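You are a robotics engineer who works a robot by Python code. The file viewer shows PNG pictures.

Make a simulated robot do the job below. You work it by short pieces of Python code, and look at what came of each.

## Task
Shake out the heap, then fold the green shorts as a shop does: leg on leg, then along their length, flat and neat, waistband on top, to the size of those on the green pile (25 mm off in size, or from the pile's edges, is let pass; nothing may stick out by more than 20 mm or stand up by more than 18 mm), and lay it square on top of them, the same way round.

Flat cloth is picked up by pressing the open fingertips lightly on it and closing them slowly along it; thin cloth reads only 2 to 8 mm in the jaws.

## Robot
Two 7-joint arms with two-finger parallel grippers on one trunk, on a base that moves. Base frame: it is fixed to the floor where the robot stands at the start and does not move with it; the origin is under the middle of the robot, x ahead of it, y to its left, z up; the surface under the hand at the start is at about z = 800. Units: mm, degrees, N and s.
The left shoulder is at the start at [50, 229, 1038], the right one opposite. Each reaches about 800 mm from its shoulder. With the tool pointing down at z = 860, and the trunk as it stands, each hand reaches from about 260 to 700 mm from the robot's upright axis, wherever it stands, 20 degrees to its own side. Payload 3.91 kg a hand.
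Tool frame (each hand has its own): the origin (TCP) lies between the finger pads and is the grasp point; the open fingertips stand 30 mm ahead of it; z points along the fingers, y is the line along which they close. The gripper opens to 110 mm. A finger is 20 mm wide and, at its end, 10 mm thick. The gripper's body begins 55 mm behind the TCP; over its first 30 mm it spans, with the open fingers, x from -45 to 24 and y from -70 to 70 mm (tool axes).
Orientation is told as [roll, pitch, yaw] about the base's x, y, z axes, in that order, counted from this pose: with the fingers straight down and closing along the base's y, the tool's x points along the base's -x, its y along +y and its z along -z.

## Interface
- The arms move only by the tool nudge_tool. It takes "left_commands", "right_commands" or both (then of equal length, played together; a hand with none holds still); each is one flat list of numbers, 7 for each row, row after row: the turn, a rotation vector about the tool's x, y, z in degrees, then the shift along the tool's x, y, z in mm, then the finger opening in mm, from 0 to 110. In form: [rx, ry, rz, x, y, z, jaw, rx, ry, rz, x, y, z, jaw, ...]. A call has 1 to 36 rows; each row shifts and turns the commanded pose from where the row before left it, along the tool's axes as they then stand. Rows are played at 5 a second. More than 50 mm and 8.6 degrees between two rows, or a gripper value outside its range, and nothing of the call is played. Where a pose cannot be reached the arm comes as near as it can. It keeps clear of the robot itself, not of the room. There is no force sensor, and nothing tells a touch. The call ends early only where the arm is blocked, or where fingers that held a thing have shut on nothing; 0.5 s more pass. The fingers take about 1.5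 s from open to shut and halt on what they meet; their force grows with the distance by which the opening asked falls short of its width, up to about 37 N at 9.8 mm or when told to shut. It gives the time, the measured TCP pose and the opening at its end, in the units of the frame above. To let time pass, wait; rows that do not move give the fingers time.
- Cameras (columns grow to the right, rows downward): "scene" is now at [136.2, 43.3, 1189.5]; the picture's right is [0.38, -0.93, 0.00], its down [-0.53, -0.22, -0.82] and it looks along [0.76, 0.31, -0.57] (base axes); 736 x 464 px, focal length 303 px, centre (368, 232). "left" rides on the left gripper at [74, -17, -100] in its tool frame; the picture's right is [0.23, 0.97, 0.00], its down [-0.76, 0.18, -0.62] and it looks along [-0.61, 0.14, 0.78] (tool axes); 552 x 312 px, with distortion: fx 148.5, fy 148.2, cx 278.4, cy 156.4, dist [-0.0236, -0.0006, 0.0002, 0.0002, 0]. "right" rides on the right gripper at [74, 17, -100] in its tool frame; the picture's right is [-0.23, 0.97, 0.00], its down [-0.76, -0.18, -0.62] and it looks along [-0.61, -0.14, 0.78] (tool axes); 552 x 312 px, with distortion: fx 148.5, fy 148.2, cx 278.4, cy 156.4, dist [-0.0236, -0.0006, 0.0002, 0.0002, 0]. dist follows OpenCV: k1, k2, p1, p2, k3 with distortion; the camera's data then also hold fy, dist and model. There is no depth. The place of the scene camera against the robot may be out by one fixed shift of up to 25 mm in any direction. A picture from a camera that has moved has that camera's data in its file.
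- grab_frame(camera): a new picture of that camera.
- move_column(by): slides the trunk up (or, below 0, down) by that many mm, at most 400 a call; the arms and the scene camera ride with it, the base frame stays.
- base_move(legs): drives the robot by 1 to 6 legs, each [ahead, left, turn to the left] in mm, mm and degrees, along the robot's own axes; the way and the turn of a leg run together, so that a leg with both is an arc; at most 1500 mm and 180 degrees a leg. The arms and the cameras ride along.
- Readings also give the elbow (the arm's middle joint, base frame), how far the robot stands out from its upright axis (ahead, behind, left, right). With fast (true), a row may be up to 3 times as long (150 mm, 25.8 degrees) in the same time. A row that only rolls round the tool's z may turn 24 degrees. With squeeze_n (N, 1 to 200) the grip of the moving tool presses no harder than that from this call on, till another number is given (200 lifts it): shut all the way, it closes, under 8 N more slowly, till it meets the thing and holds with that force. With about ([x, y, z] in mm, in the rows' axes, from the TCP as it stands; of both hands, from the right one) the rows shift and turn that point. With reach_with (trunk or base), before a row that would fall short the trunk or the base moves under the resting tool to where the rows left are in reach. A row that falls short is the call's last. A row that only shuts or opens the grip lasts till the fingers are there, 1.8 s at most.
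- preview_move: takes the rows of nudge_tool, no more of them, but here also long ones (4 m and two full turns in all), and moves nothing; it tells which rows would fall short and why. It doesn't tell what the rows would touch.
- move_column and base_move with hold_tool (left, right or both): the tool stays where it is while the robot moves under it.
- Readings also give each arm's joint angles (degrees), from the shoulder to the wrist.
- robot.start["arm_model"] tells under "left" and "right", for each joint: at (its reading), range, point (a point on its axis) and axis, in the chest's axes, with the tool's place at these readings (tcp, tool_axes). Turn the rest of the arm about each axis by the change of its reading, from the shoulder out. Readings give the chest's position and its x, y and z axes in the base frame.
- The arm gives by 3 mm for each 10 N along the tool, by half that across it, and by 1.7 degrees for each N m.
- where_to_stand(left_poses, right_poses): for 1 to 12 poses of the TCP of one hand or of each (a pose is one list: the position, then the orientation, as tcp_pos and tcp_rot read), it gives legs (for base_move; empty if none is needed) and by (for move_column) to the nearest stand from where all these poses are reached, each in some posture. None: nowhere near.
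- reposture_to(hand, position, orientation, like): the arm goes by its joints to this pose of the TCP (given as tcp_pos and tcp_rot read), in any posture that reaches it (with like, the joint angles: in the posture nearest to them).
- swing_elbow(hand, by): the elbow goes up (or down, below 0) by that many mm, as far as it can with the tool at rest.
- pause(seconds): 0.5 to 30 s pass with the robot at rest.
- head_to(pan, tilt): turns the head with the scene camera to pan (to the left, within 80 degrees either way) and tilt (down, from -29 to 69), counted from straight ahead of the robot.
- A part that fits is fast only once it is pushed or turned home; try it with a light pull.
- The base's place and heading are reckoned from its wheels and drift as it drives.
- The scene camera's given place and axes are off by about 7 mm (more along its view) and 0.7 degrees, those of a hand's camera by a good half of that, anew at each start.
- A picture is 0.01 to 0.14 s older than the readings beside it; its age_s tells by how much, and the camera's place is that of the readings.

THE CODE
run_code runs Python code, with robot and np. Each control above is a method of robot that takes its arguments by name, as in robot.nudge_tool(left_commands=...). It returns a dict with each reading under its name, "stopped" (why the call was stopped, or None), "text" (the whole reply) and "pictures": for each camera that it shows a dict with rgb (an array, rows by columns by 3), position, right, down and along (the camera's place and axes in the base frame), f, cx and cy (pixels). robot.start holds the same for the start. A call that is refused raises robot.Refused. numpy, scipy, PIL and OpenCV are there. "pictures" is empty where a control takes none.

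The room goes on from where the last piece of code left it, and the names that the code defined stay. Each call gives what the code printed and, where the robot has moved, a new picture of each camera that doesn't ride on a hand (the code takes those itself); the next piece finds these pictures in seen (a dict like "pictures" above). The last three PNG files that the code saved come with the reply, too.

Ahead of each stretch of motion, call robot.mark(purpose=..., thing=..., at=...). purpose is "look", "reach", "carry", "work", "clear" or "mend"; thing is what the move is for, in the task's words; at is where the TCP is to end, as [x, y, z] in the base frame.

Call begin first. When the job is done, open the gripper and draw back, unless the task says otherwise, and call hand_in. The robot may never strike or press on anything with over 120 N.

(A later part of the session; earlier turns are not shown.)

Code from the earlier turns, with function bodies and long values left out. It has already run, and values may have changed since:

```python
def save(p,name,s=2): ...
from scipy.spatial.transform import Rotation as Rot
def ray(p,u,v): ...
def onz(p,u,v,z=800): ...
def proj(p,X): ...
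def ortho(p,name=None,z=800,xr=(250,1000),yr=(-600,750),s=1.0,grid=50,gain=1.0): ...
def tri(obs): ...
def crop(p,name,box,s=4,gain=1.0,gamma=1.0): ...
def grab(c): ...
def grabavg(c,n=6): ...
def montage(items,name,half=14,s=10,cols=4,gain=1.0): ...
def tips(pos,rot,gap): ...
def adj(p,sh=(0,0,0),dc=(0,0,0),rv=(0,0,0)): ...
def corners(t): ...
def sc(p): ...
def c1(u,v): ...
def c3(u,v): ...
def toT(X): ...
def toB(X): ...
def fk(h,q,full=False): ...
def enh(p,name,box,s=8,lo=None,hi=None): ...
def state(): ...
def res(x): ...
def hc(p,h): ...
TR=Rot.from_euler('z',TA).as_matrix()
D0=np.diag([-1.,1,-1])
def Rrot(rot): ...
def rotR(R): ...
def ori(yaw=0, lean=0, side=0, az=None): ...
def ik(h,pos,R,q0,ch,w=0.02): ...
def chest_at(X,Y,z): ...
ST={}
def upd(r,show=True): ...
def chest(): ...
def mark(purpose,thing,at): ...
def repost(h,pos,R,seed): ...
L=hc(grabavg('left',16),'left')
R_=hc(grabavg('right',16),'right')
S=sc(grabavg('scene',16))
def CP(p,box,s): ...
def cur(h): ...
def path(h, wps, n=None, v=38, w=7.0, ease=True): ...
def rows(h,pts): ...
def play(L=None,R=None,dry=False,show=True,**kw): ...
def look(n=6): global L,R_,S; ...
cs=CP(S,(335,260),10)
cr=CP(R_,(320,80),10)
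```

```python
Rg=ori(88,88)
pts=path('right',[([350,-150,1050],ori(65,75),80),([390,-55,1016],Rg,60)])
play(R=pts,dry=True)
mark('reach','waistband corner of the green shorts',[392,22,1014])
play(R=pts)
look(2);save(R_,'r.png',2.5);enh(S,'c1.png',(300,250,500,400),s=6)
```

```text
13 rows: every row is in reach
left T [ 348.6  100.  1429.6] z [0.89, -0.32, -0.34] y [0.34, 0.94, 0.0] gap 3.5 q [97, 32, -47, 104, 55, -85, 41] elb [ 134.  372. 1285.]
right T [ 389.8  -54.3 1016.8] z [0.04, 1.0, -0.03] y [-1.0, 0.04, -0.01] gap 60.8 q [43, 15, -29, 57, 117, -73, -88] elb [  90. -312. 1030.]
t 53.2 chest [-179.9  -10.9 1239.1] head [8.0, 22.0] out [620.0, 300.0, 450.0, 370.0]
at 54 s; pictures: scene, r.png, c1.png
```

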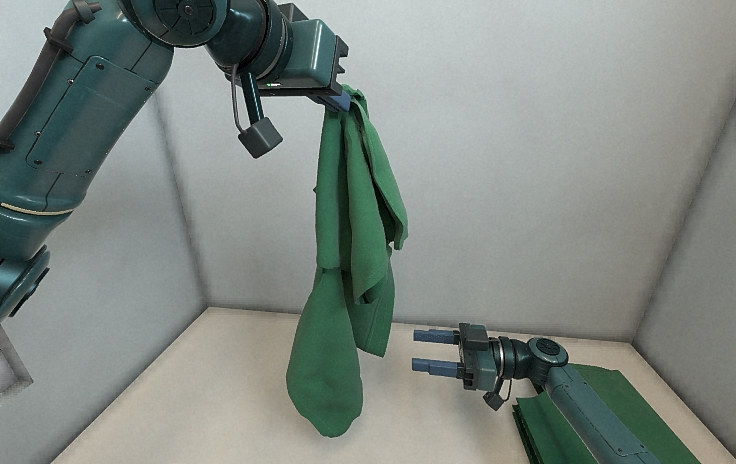

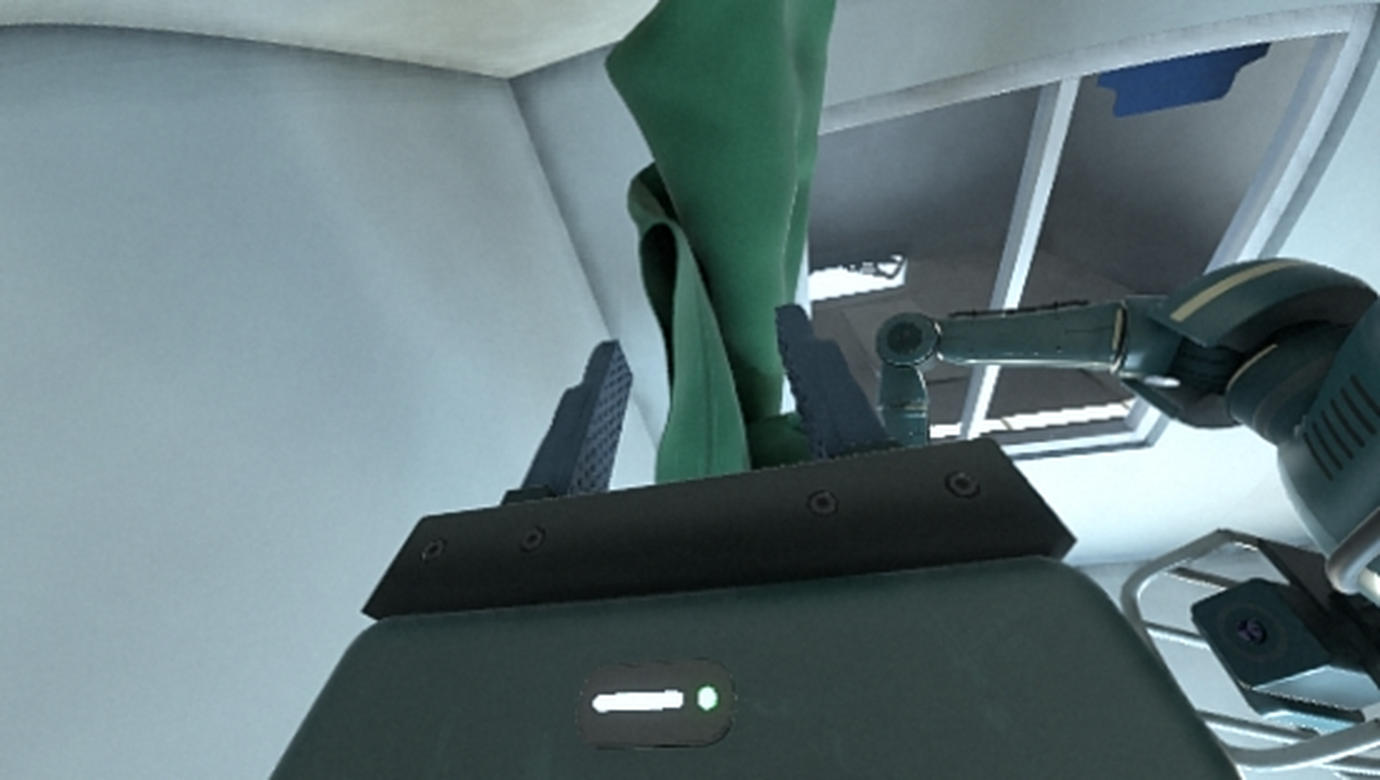

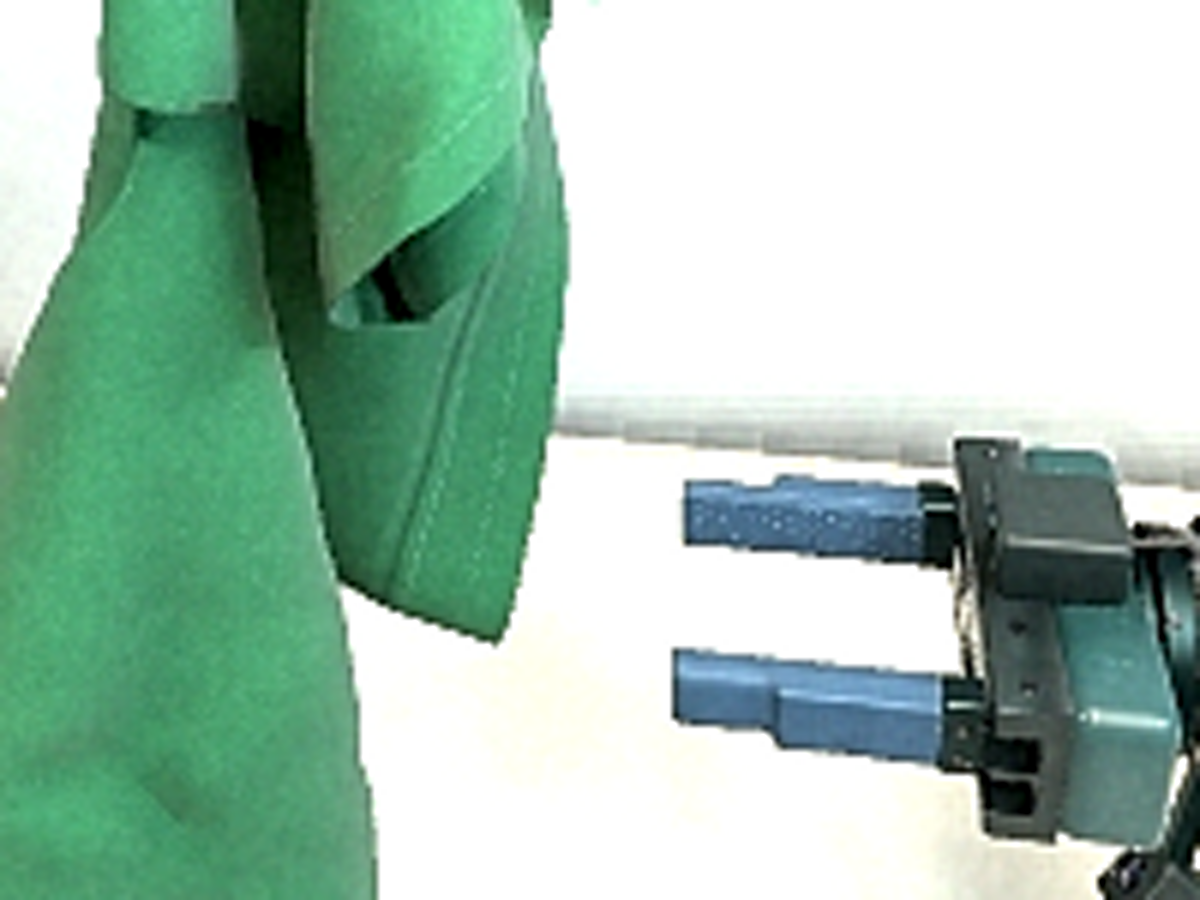

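```python
X,e=tri([(R_,263.5,88),(S,300+498/6-.5,250+643/6-.5)]);C=toT(X);print(C,e)
tgt=C+np.array([3,0,30]);tgt[1]=C[1]-6;print(tgt)
play(R=path('right',[(tgt,ori(88,90),56)],v=30))
look(1);save(R_,'r0.png',2)
p,R=cur('right');play(R=[(p,R,0)])
look(2);save(R_,'r.png',2);enh(S,'c1.png',(300,250,500,400),s=6)
```

```text
[401.3  28.9 978.2] [2.2 2.2]
[ 404.3   22.9 1008.2]
left T [ 348.5  100.2 1429.8] z [0.89, -0.32, -0.34] y [0.34, 0.94, 0.0] gap 3.5 q [97, 32, -47, 104, 55, -85, 41] elb [ 134.  371. 1284.]
right T [ 404.1   23.4 1008.1] z [0.03, 1.0, -0.01] y [-1.0, 0.03, 0.0] gap 57.7 q [48, 5, -32, 45, 117, -69, -92] elb [ 112. -254. 1041.]
t 55.1 chest [-180.1  -11.  1237. ] head [8.0, 22.0] out [640.0, 300.0, 450.0, 310.0]
left T [ 348.6  100.1 1429.6] z [0.89, -0.32, -0.34] y [0.34, 0.94, 0.0] gap 3.5 q [97, 32, -47, 104, 55, -85, 41] elb [ 134.  371. 1284.]
right T [ 404.3   22.5 1007.3] z [0.03, 1.0, -0.0] y [-1.0, 0.03, 0.0] gap 3.1 q [48, 5, -32, 45, 117, -70, -93] elb [ 112. -253. 1041.]
t 56.5 chest [-180.1  -11.1 1237. ] head [8.0, 22.0] out [640.0, 300.0, 450.0, 310.0]
at 57 s; pictures: scene, r0.png, r.png, c1.png
```

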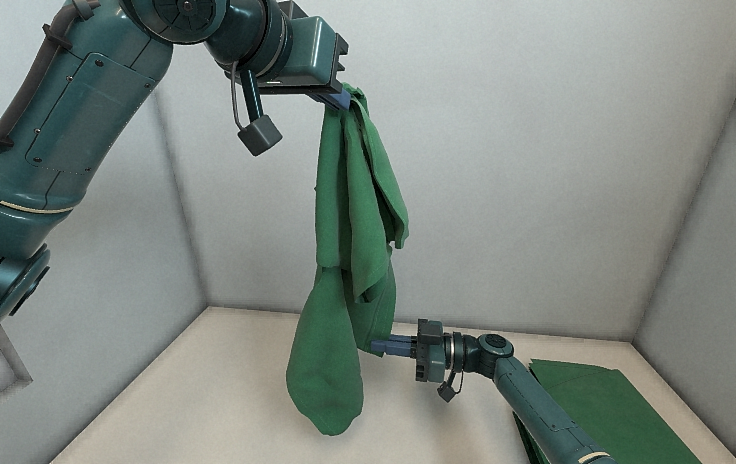

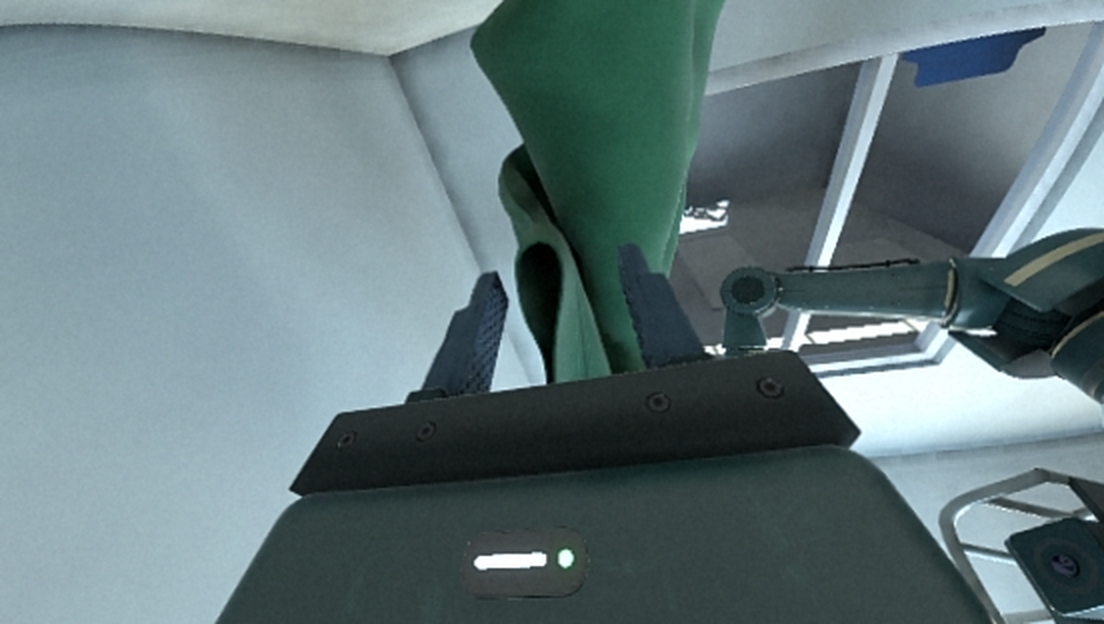

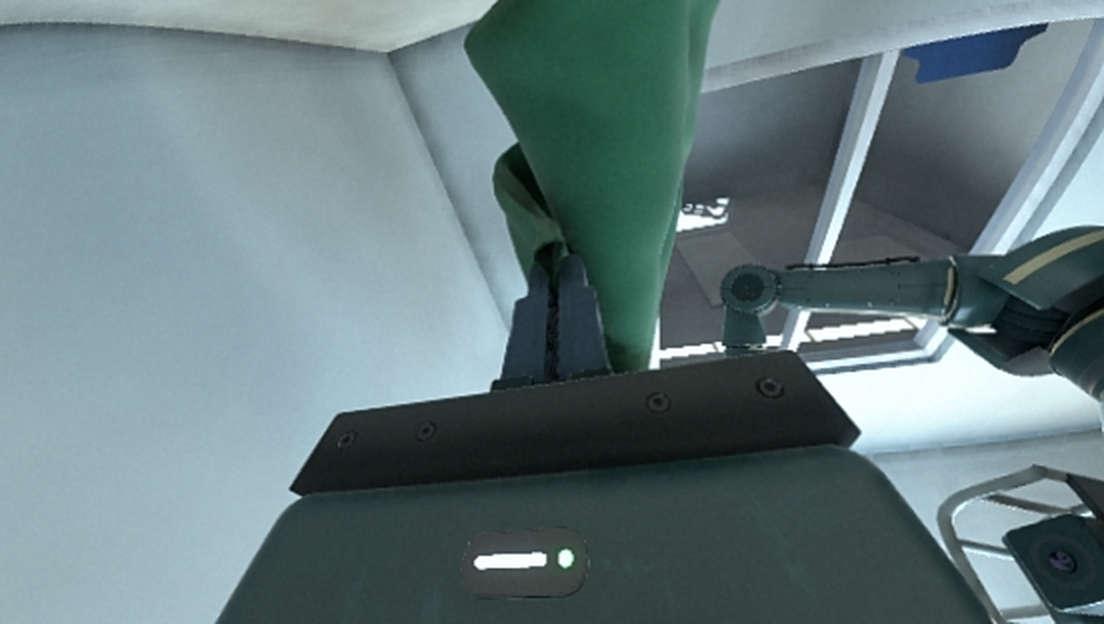

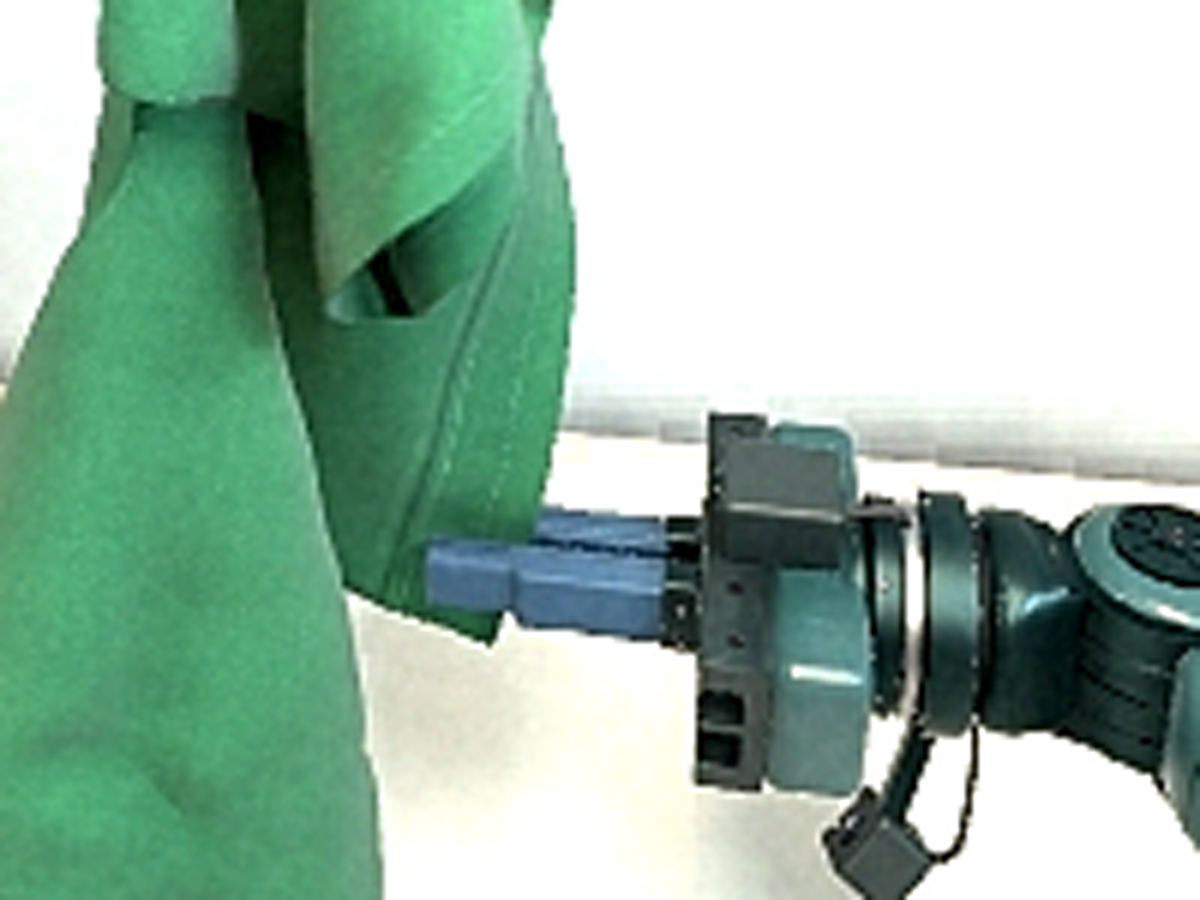

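```python
Rr=ori(90,50,az=15)
pr=path('right',[([385,-110,1100],ori(88,65,az=70),0),([360,-120,1270],ori(90,50,az=40),0),([350,-30,1440],Rr,0)],n=22)
pl=path('left',[([350,200,1390],ori(-30,70),0),([350,250,1290],ori(-45,72),0),([350,290,1200],ori(-60,75),0)],n=22)
print([round(np.linalg.norm(a[0]-b[0])) for a,b in zip(pl,pr)])
play(L=pl,R=pr,dry=True)
mark('work','green shorts (hang them from the waistband corner)',[350,-30,1440])
play(L=pl,R=pr)
look(1);save(S,'s0.png',1.5)
```

```text
[433, 432, 433, 434, 435, 434, 431, 422, 410, 395, 381, 371, 366, 367, 369, 372, 375, 379, 384, 392, 398, 400]
22 rows: every row is in reach
left T [ 349.6  290.5 1200.1] z [0.48, -0.83, -0.26] y [0.86, 0.5, 0.0] gap 3.1 q [40, 60, -17, 92, 120, -63, -50] elb [ -14.  483. 1126.]
right T [ 350.6  -28.4 1440. ] z [0.74, 0.19, -0.65] y [-0.67, 0.09, -0.74] gap 3.1 q [112, 11, -56, 77, 63, -100, -31] elb [ 151. -282. 1364.]
t 62.5 chest [-179.9  -10.8 1236.3] head [8.0, 22.0] out [570.0, 300.0, 560.0, 350.0]
at 63 s; pictures: scene, s0.png
```

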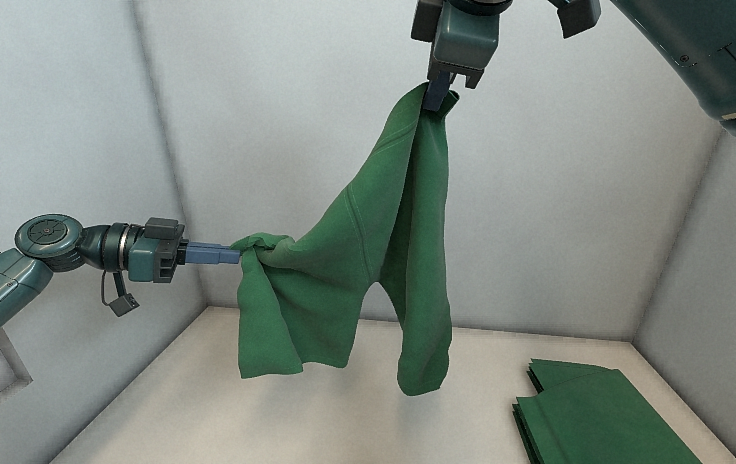

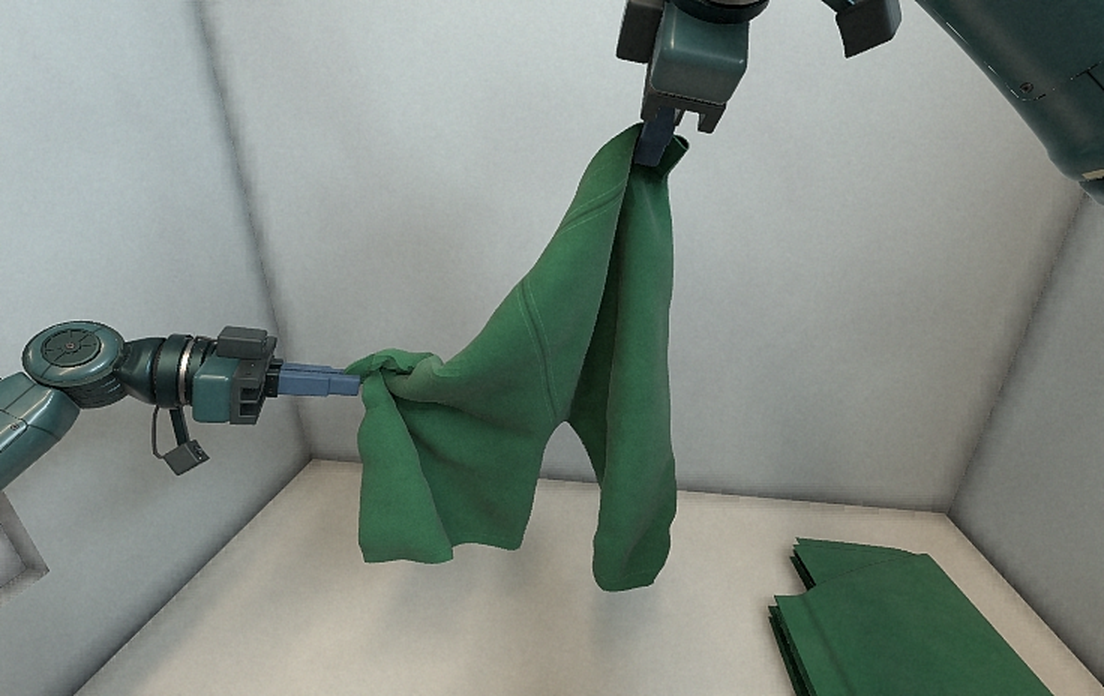

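```python
pl=path('left',[([348,300,1195],ori(-62,76),35),([345,300,1150],ori(-72,80),60),([350,260,1075],ori(-82,85),60)],n=12)
play(L=pl,dry=True)
mark('reach','second waistband corner of the green shorts',[350,260,1075])
play(L=pl)
look(1);save(L,'l.png',2);save(S,'s.png',2)
```

```text
12 rows: every row is in reach
left T [ 350.2  259.7 1075.2] z [0.13, -0.99, -0.09] y [0.99, 0.13, -0.0] gap 60.1 q [38, 42, -20, 67, 129, -85, -81] elb [  27.  421. 1063.]
right T [ 350.8  -29.1 1439.8] z [0.74, 0.19, -0.65] y [-0.67, 0.09, -0.74] gap 3.1 q [112, 12, -56, 78, 63, -100, -31] elb [ 152. -284. 1364.]
t 68.0 chest [-180.   -10.9 1237.6] head [8.0, 22.0] out [580.0, 300.0, 500.0, 350.0]
at 68 s; pictures: scene, l.png, s.png
```

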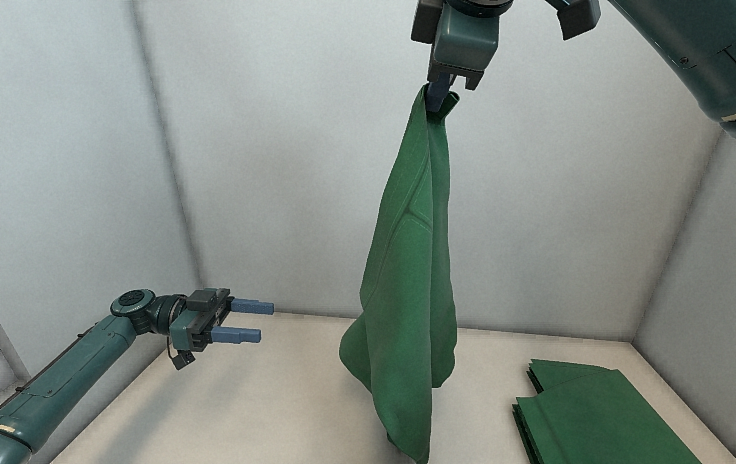

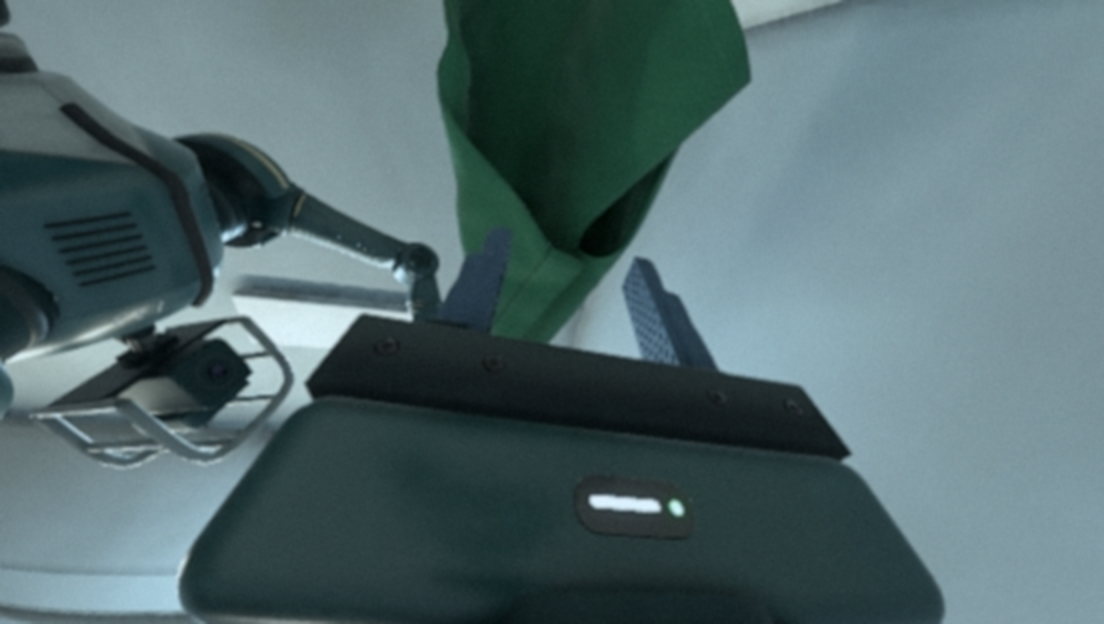

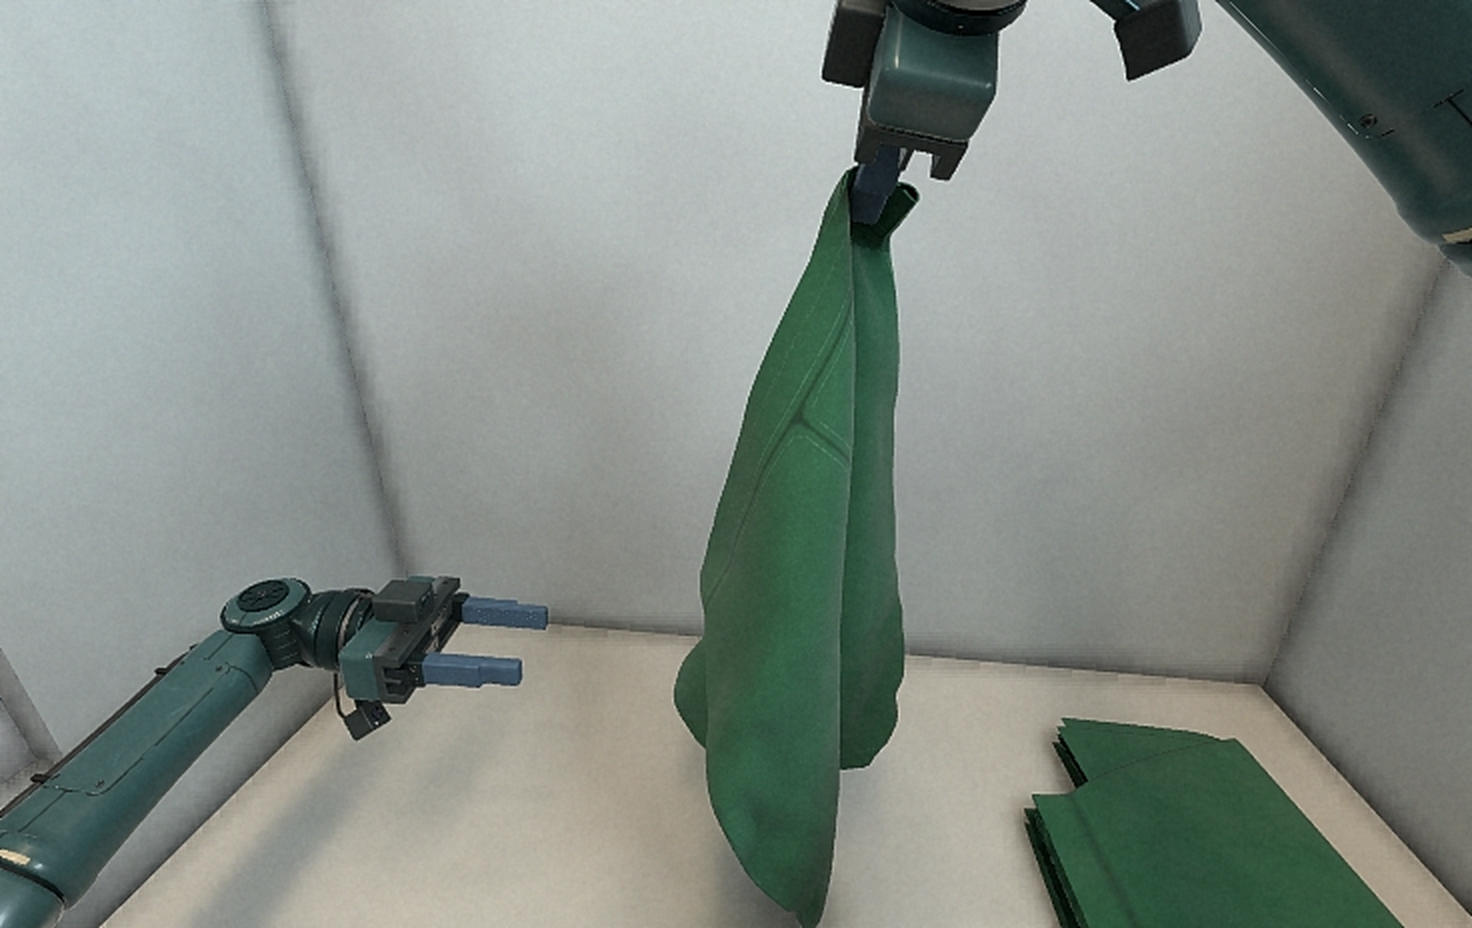

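```python
for i in range(6): grab('scene')
look(3)
enh(L,'c1.png',(205,0,385,180),s=6)
enh(S,'c2.png',(320,220,470,420),s=5)
```

```text
at 72 s; pictures: c1.png, c2.png
```

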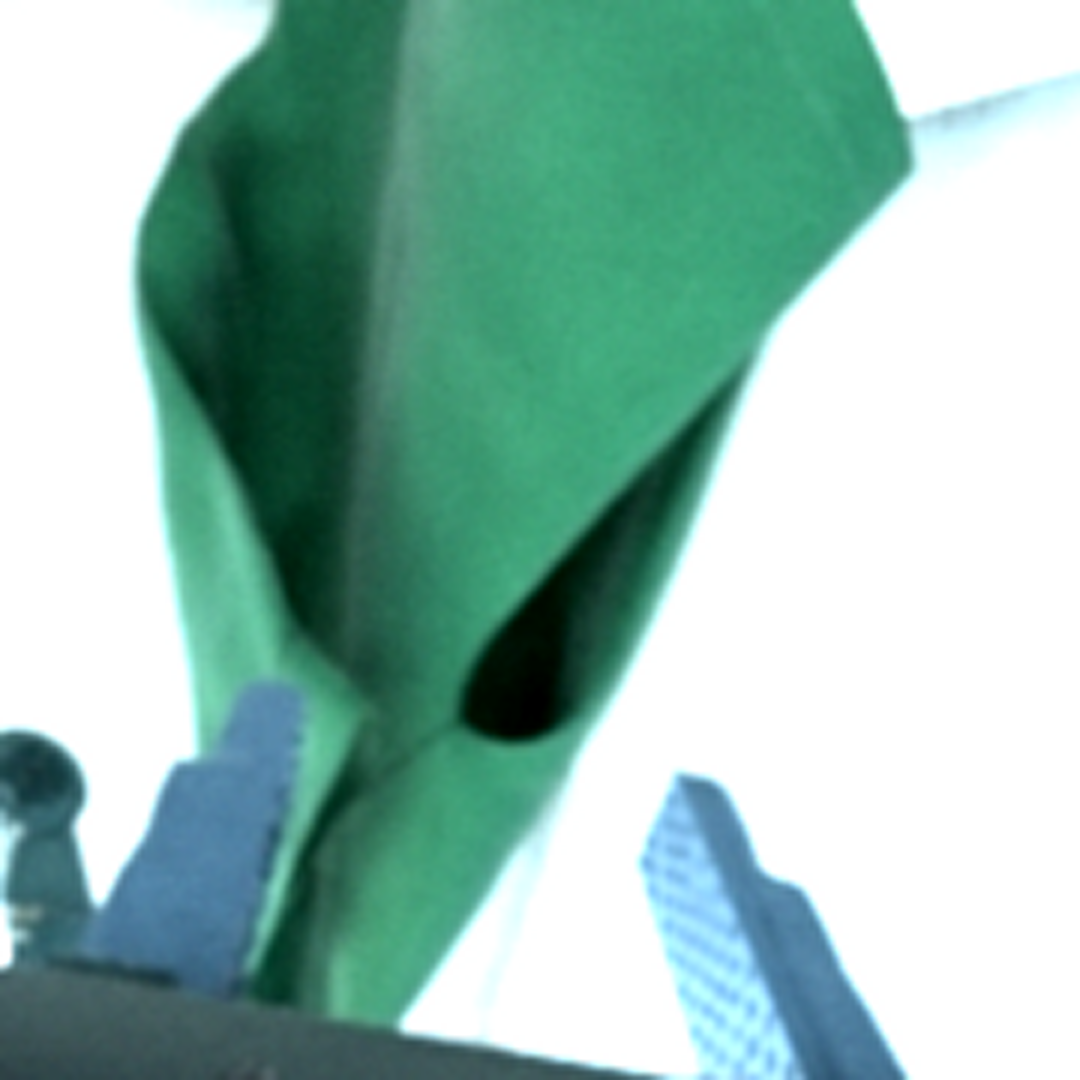

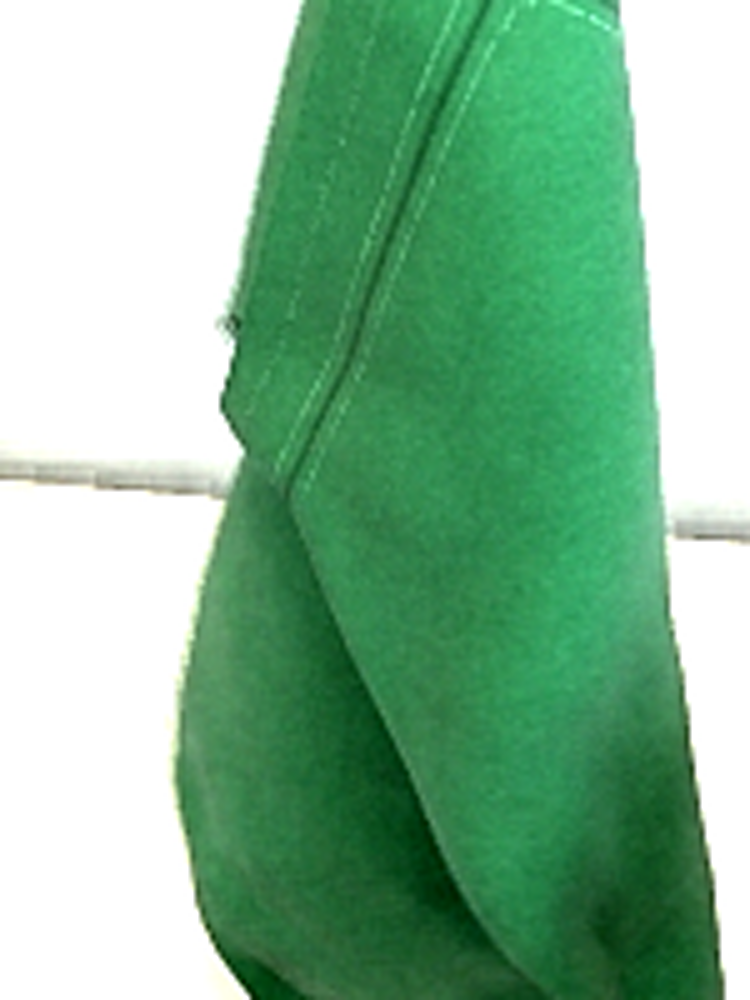

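```python
cs=CP(S,(320,220),5);cl=CP(L,(205,0),6)
for n,o in dict(corner=[cs(220,408),cl(368,712)],seam=[cs(290,495),cl(288,622)],hip=[cs(480,945),cl(145,300)]).items():
    X,e=tri(o);print(n,toT(X),e)
for k in range(4):
    l=hc(grab('left'),'left');s=sc(grab('scene'))
    if k%3==0:
        enh(l,f'l{k}.png',(225,80,305,170),s=8)
enh(s,'s3.png',(345,270,405,340),s=10)
```

```text
corner [ 363.2   58.8 1123.3] [1.2 1.2]
seam [ 335.3   32.5 1108.4] [5.4 5.4]
hip [ 269.3  -29.1 1018.8] [1.7 1.7]
at 75 s; pictures: l0.png, l3.png, s3.png
```

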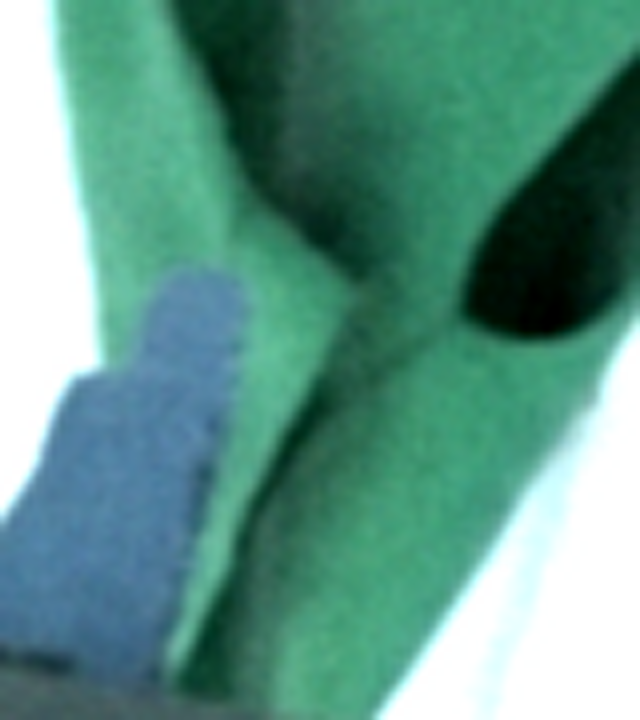

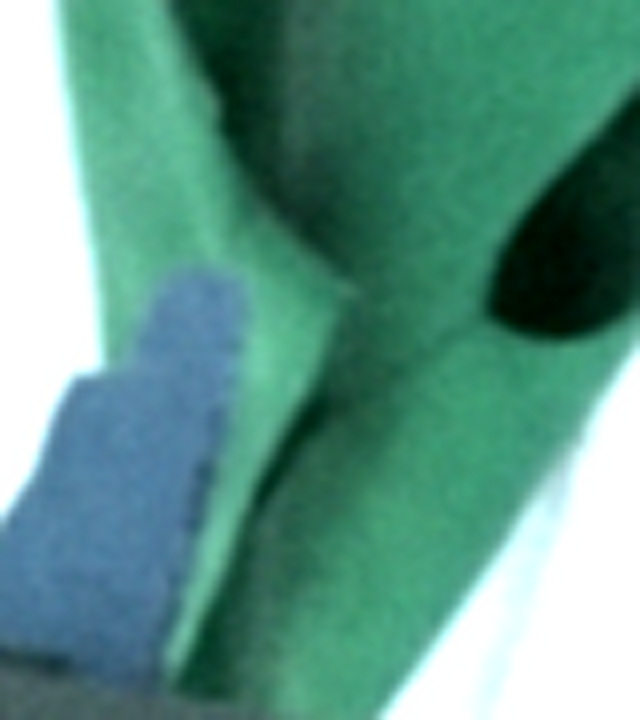

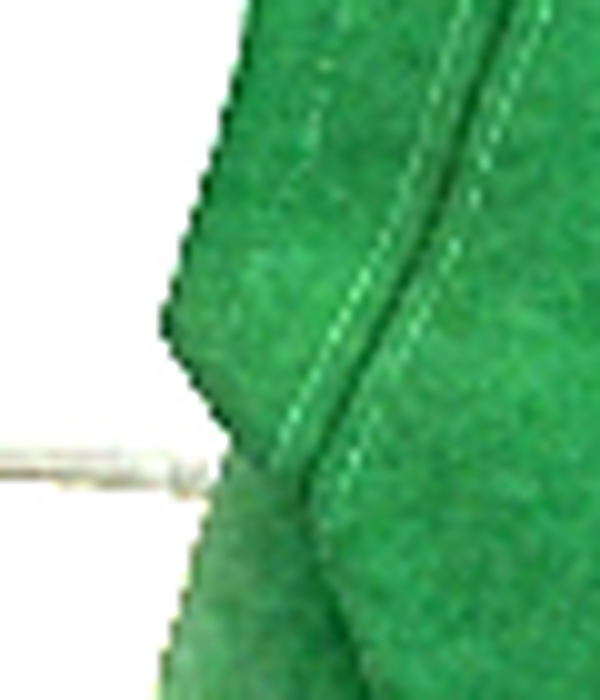

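```python
Rg=ori(-108,72)
pl=path('left',[([380,135,1150],ori(-103,75),54),([360,52,1143],Rg,52)],v=32)
play(L=pl,dry=True)
mark('reach','second waistband corner of the green shorts',[360,52,1143])
play(L=pl)
look(1);save(L,'l.png',2.5);enh(S,'c1.png',(280,230,440,360),s=7)
```

```text
11 rows: every row is in reach
left T [ 359.2   51.8 1143.3] z [-0.29, -0.91, -0.31] y [0.95, -0.31, 0.0] gap 51.1 q [63, 19, -37, 60, 117, -93, -71] elb [ 139.  311. 1117.]
right T [ 350.8  -29.2 1439.7] z [0.74, 0.19, -0.65] y [-0.67, 0.09, -0.74] gap 3.1 q [112, 12, -56, 78, 63, -100, -31] elb [ 152. -284. 1364.]
t 79.8 chest [-179.9  -11.  1237.2] head [8.0, 22.0] out [650.0, 300.0, 390.0, 350.0]
at 80 s; pictures: scene, l.png, c1.png
```

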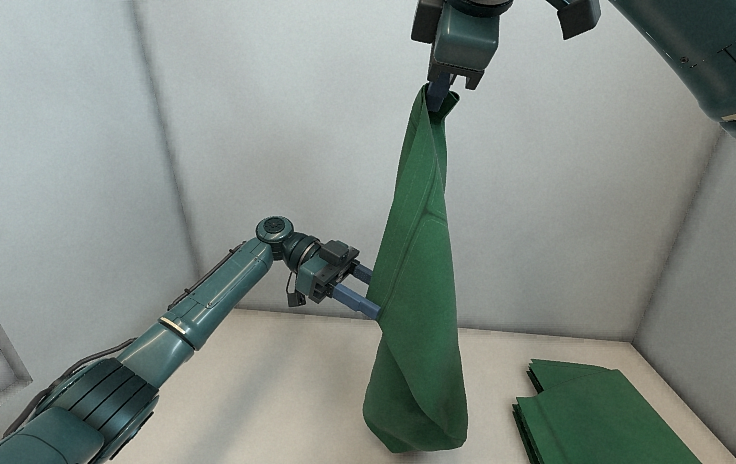

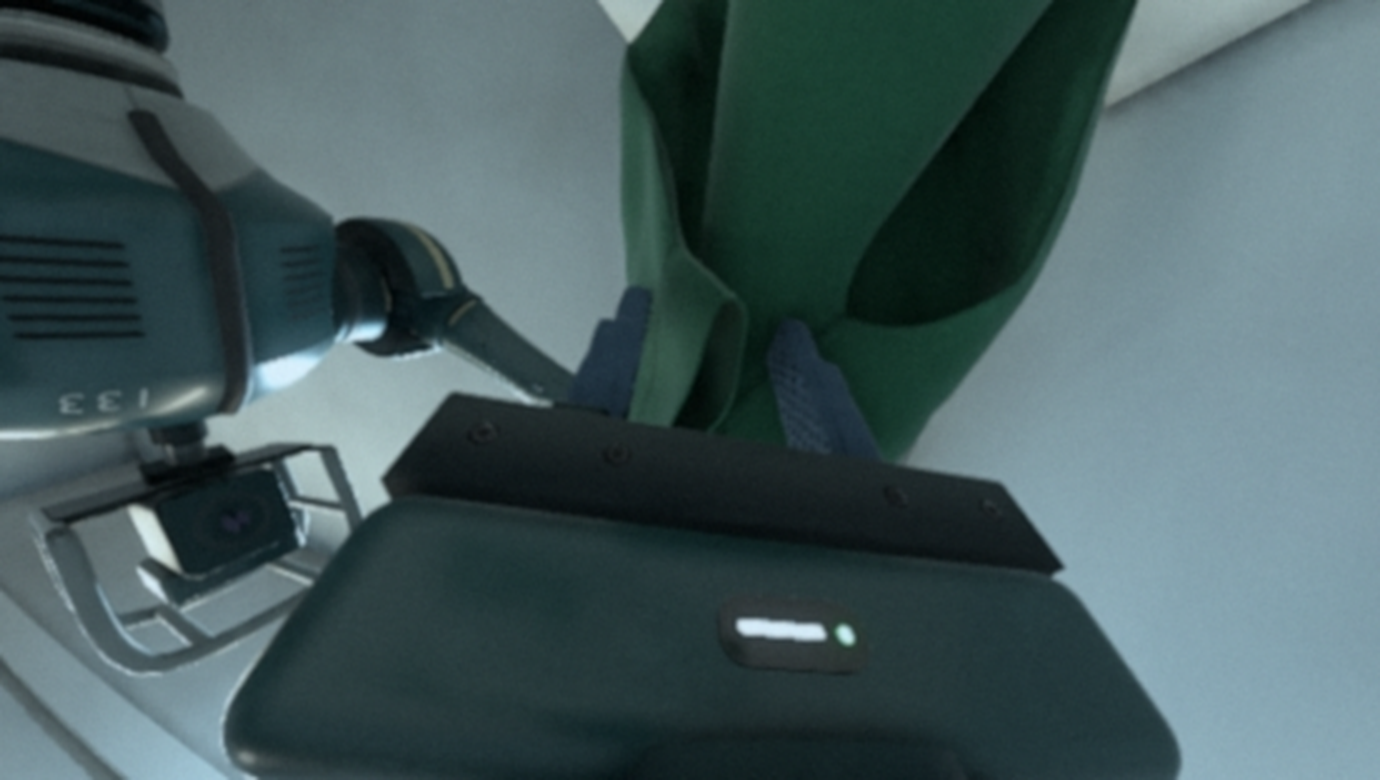

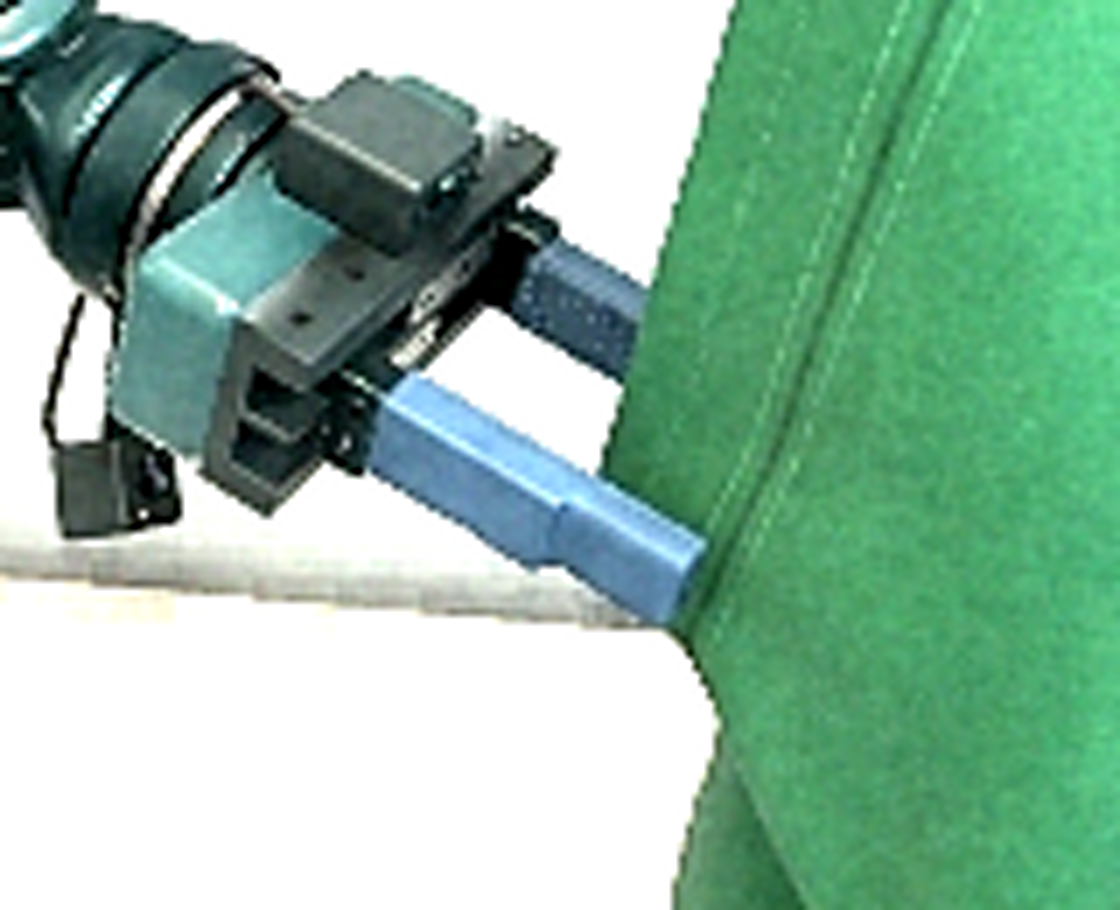

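```python
p,R=cur('left');play(L=[(p,R,0)],show=False);print(ST['left_finger_gap'])
look(1);save(L,'l.png',2)
Rl=ori(-90,40,az=-5);Rr=ori(90,40,az=5)
pl=path('left',[([345,160,1230],ori(-100,50,az=-60),0),([330,205,1385],Rl,0)],n=18)
pr=path('right',[([340,-70,1415],ori(90,45,az=10),0),([330,-105,1385],Rr,0)],n=18)
tipd=lambda a,b:np.linalg.norm((toB(a[0])+a[1][:,2]*15)-(toB(b[0])+b[1][:,2]*15))
print([round(tipd(a,b)) for a,b in zip(pl,pr)])
play(L=pl,R=pr,dry=True)
```

```text
3.1
[299, 298, 297, 295, 293, 291, 289, 288, 287, 287, 287, 287, 288, 291, 295, 301, 306, 308]
18 rows: every row is in reach
at 84 s; pictures: scene, l.png
```

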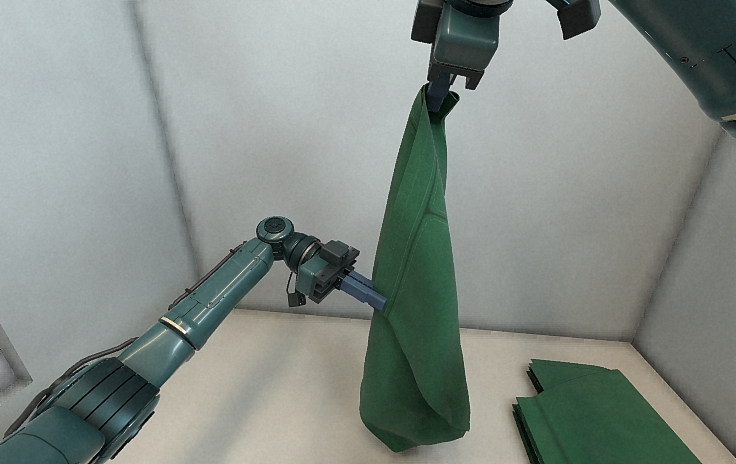

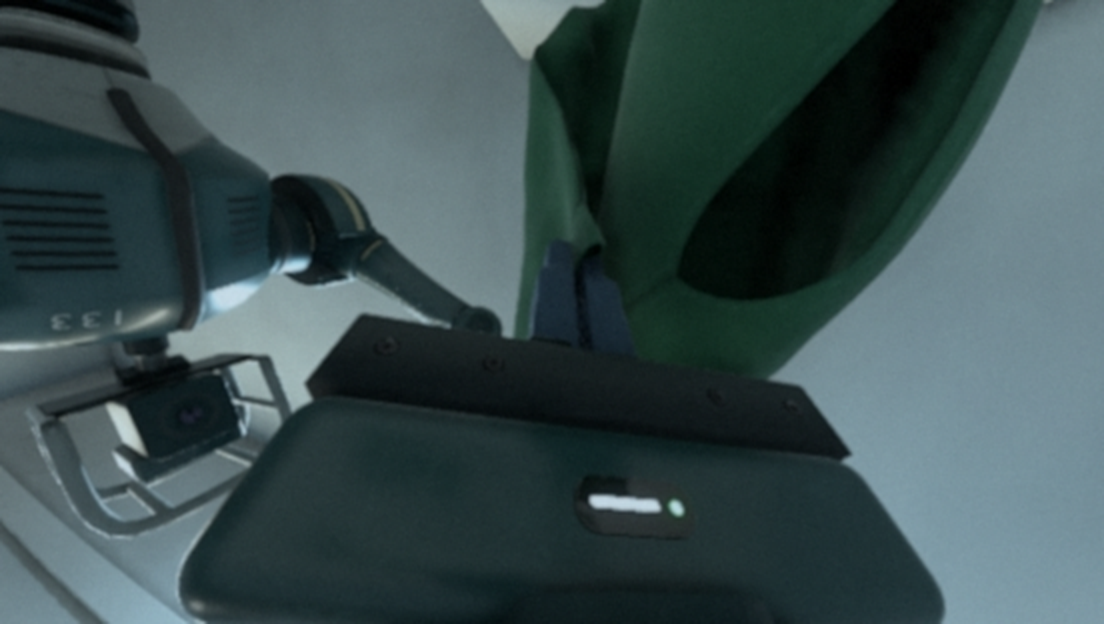

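```python
mark('work','green shorts (spread by the waistband)',[330,205,1385])
play(L=pl,R=pr)
look(1);save(S,'s.png',2)
```

```text
left T [ 330.6  205.6 1385.5] z [0.64, -0.05, -0.77] y [0.77, 0.03, 0.64] gap 3.1 q [111, 41, -61, 93, 78, -104, -42] elb [  93.  411. 1333.]
right T [ 329.5 -104.8 1385. ] z [0.65, 0.06, -0.76] y [-0.76, 0.02, -0.65] gap 3.1 q [115, 26, -67, 90, 77, -102, -29] elb [ 129. -357. 1366.]
t 88.8 chest [-180.   -11.  1237.4] head [8.0, 22.0] out [540.0, 300.0, 490.0, 420.0]
at 89 s; pictures: scene, s.png
```

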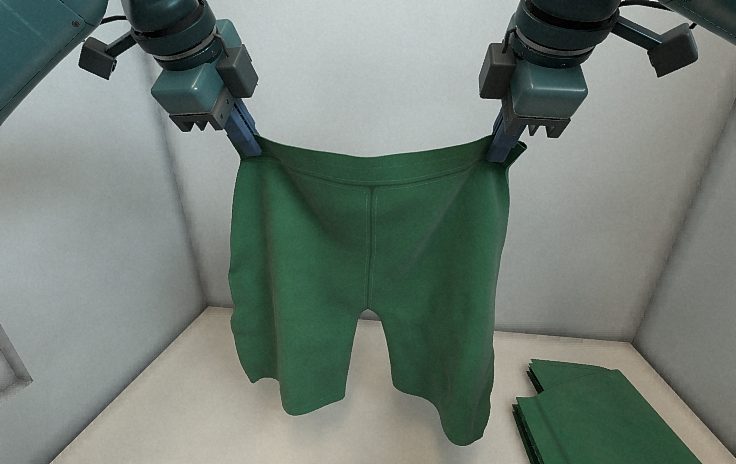

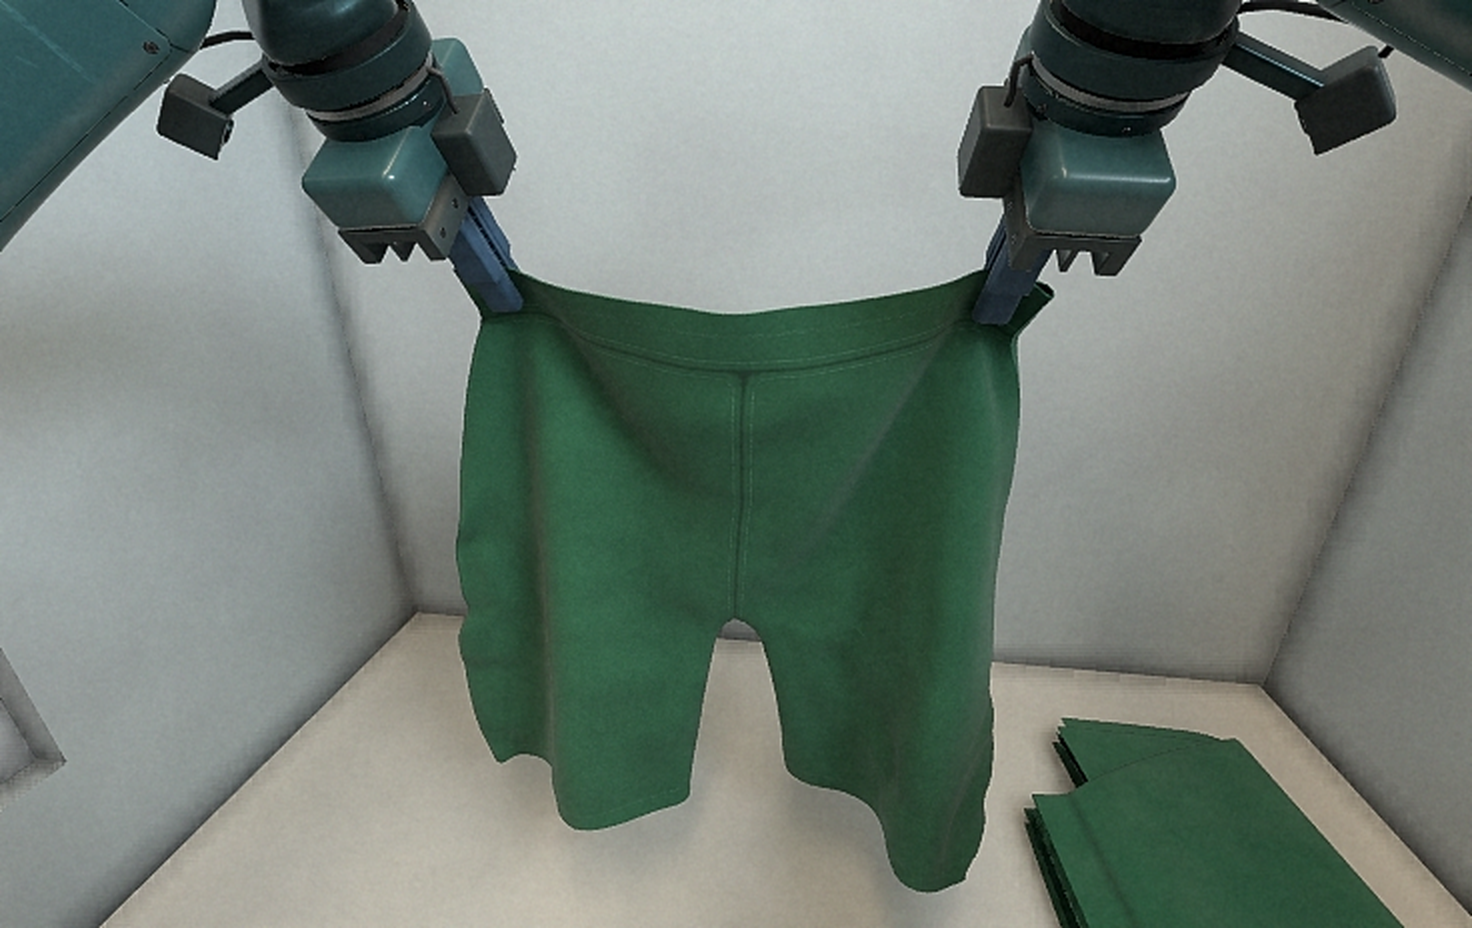

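```python
def Rz(a): return Rot.from_euler('z',a,degrees=True).as_matrix()
def Rx(a): return Rot.from_euler('x',a,degrees=True).as_matrix()
def Ry(a): return Rot.from_euler('y',a,degrees=True).as_matrix()
def hold(h,c,th,tilt,inpl,W=318):
    # c: middle of the pads; th: turn of the pair (0 = frontal); tilt: lean toward the cloth's front; inpl: fingers lean outward
    sg=1 if h=='left' else -1
    Rl=Rz(th)@Ry(-tilt)@Rx(sg*inpl)@Rz(-sg*90)@D0
    pad=np.array(c,float)+Rz(th)@np.array([0,sg*W/2,0])
    return pad-Rl[:,2]*15,TR@Rl
def pv(**poses):
    a={h+'_commands':rows(h,[(p,R,0) for p,R in v]) for h,v in poses.items()}
    return robot.preview_move(**a)['text']
print([np.round(a,2) for a in hold('right',[340,50,1373],0,40,0)])
for lt,li in((0,0),(25,0),(25,-20),(40,-20),(40,0),(-20,0)):
    ks=[([320,0,1360],45,(30+lt/2,li/2),(35,15)),([302,-50,1330],90,(lt,li),(15,30)),([302,190,1330],90,(lt,li),(30,42)),([302,160,1100],90,(lt*.6,li*.5),(28,35)),([302,-190,835],90,(-5,0),(10,20))]
    print(lt,li,pv(left=[hold('left',c,th,*l) for c,th,l,r in ks],right=[hold('right',c,th,*r) for c,th,l,r in ks]))
```

```text
[array([ 330.4, -109. , 1384.5]), array([[ 0.1, -0.8,  0.6],
       [-1. , -0.1,  0.1],
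       [-0. , -0.6, -0.8]])]
0 0 right hand would fall short: row 3 (row 3: joint 2 at its end (1 is at the shoulder); short by 24.0 mm and 2.0 degrees; another posture of the arm reaches the last pose; with reach_with the robot looks for a place from which the rows are in reach)
25 0 right hand would fall short: row 3 (row 3: joint 2 at its end (1 is at the shoulder); short by 24.0 mm and 2.0 degrees; another posture of the arm reaches the last pose; with reach_with the robot looks for a place from which the rows are in reach)
25 -20 right hand would fall short: row 3 (row 3: joint 2 at its end (1 is at the shoulder); short by 24.0 mm and 2.0 degrees; another posture of the arm reaches the last pose; with reach_with the robot looks for a place from which the rows are in reach)
40 -20 right hand would fall short: row 3 (row 3: joint 2 at its end (1 is at the shoulder); short by 24.0 mm and 2.0 degrees; another posture of the arm reaches the last pose; with reach_with the robot looks for a place from which the rows are in reach)
40 0 left hand would fall short: row 2, 3 (row 2: the arm would meet the robot's body; short by 45.0 mm and 12.0 degrees; another posture of the arm reaches the last pose; with reach_with the robot looks for a place from which the rows are in reach)
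right hand would fall short: row 3 (row 3: joint 2 at its end (1 is at the shoulder); short by 24.0 mm and 2.0 degrees; another posture of the arm reaches the last pose; with reach_with the robot looks for a place from which the rows are in reach)
-20 0 right hand would fall short: row 3 (row 3: joint 2 at its end (1 is at the shoulder); short by 24.0 mm and 2.0 degrees; another posture of the arm reaches the last pose; with reach_with the robot looks for a place from which the rows are in reach)
at 92 s; pictures: scene
```

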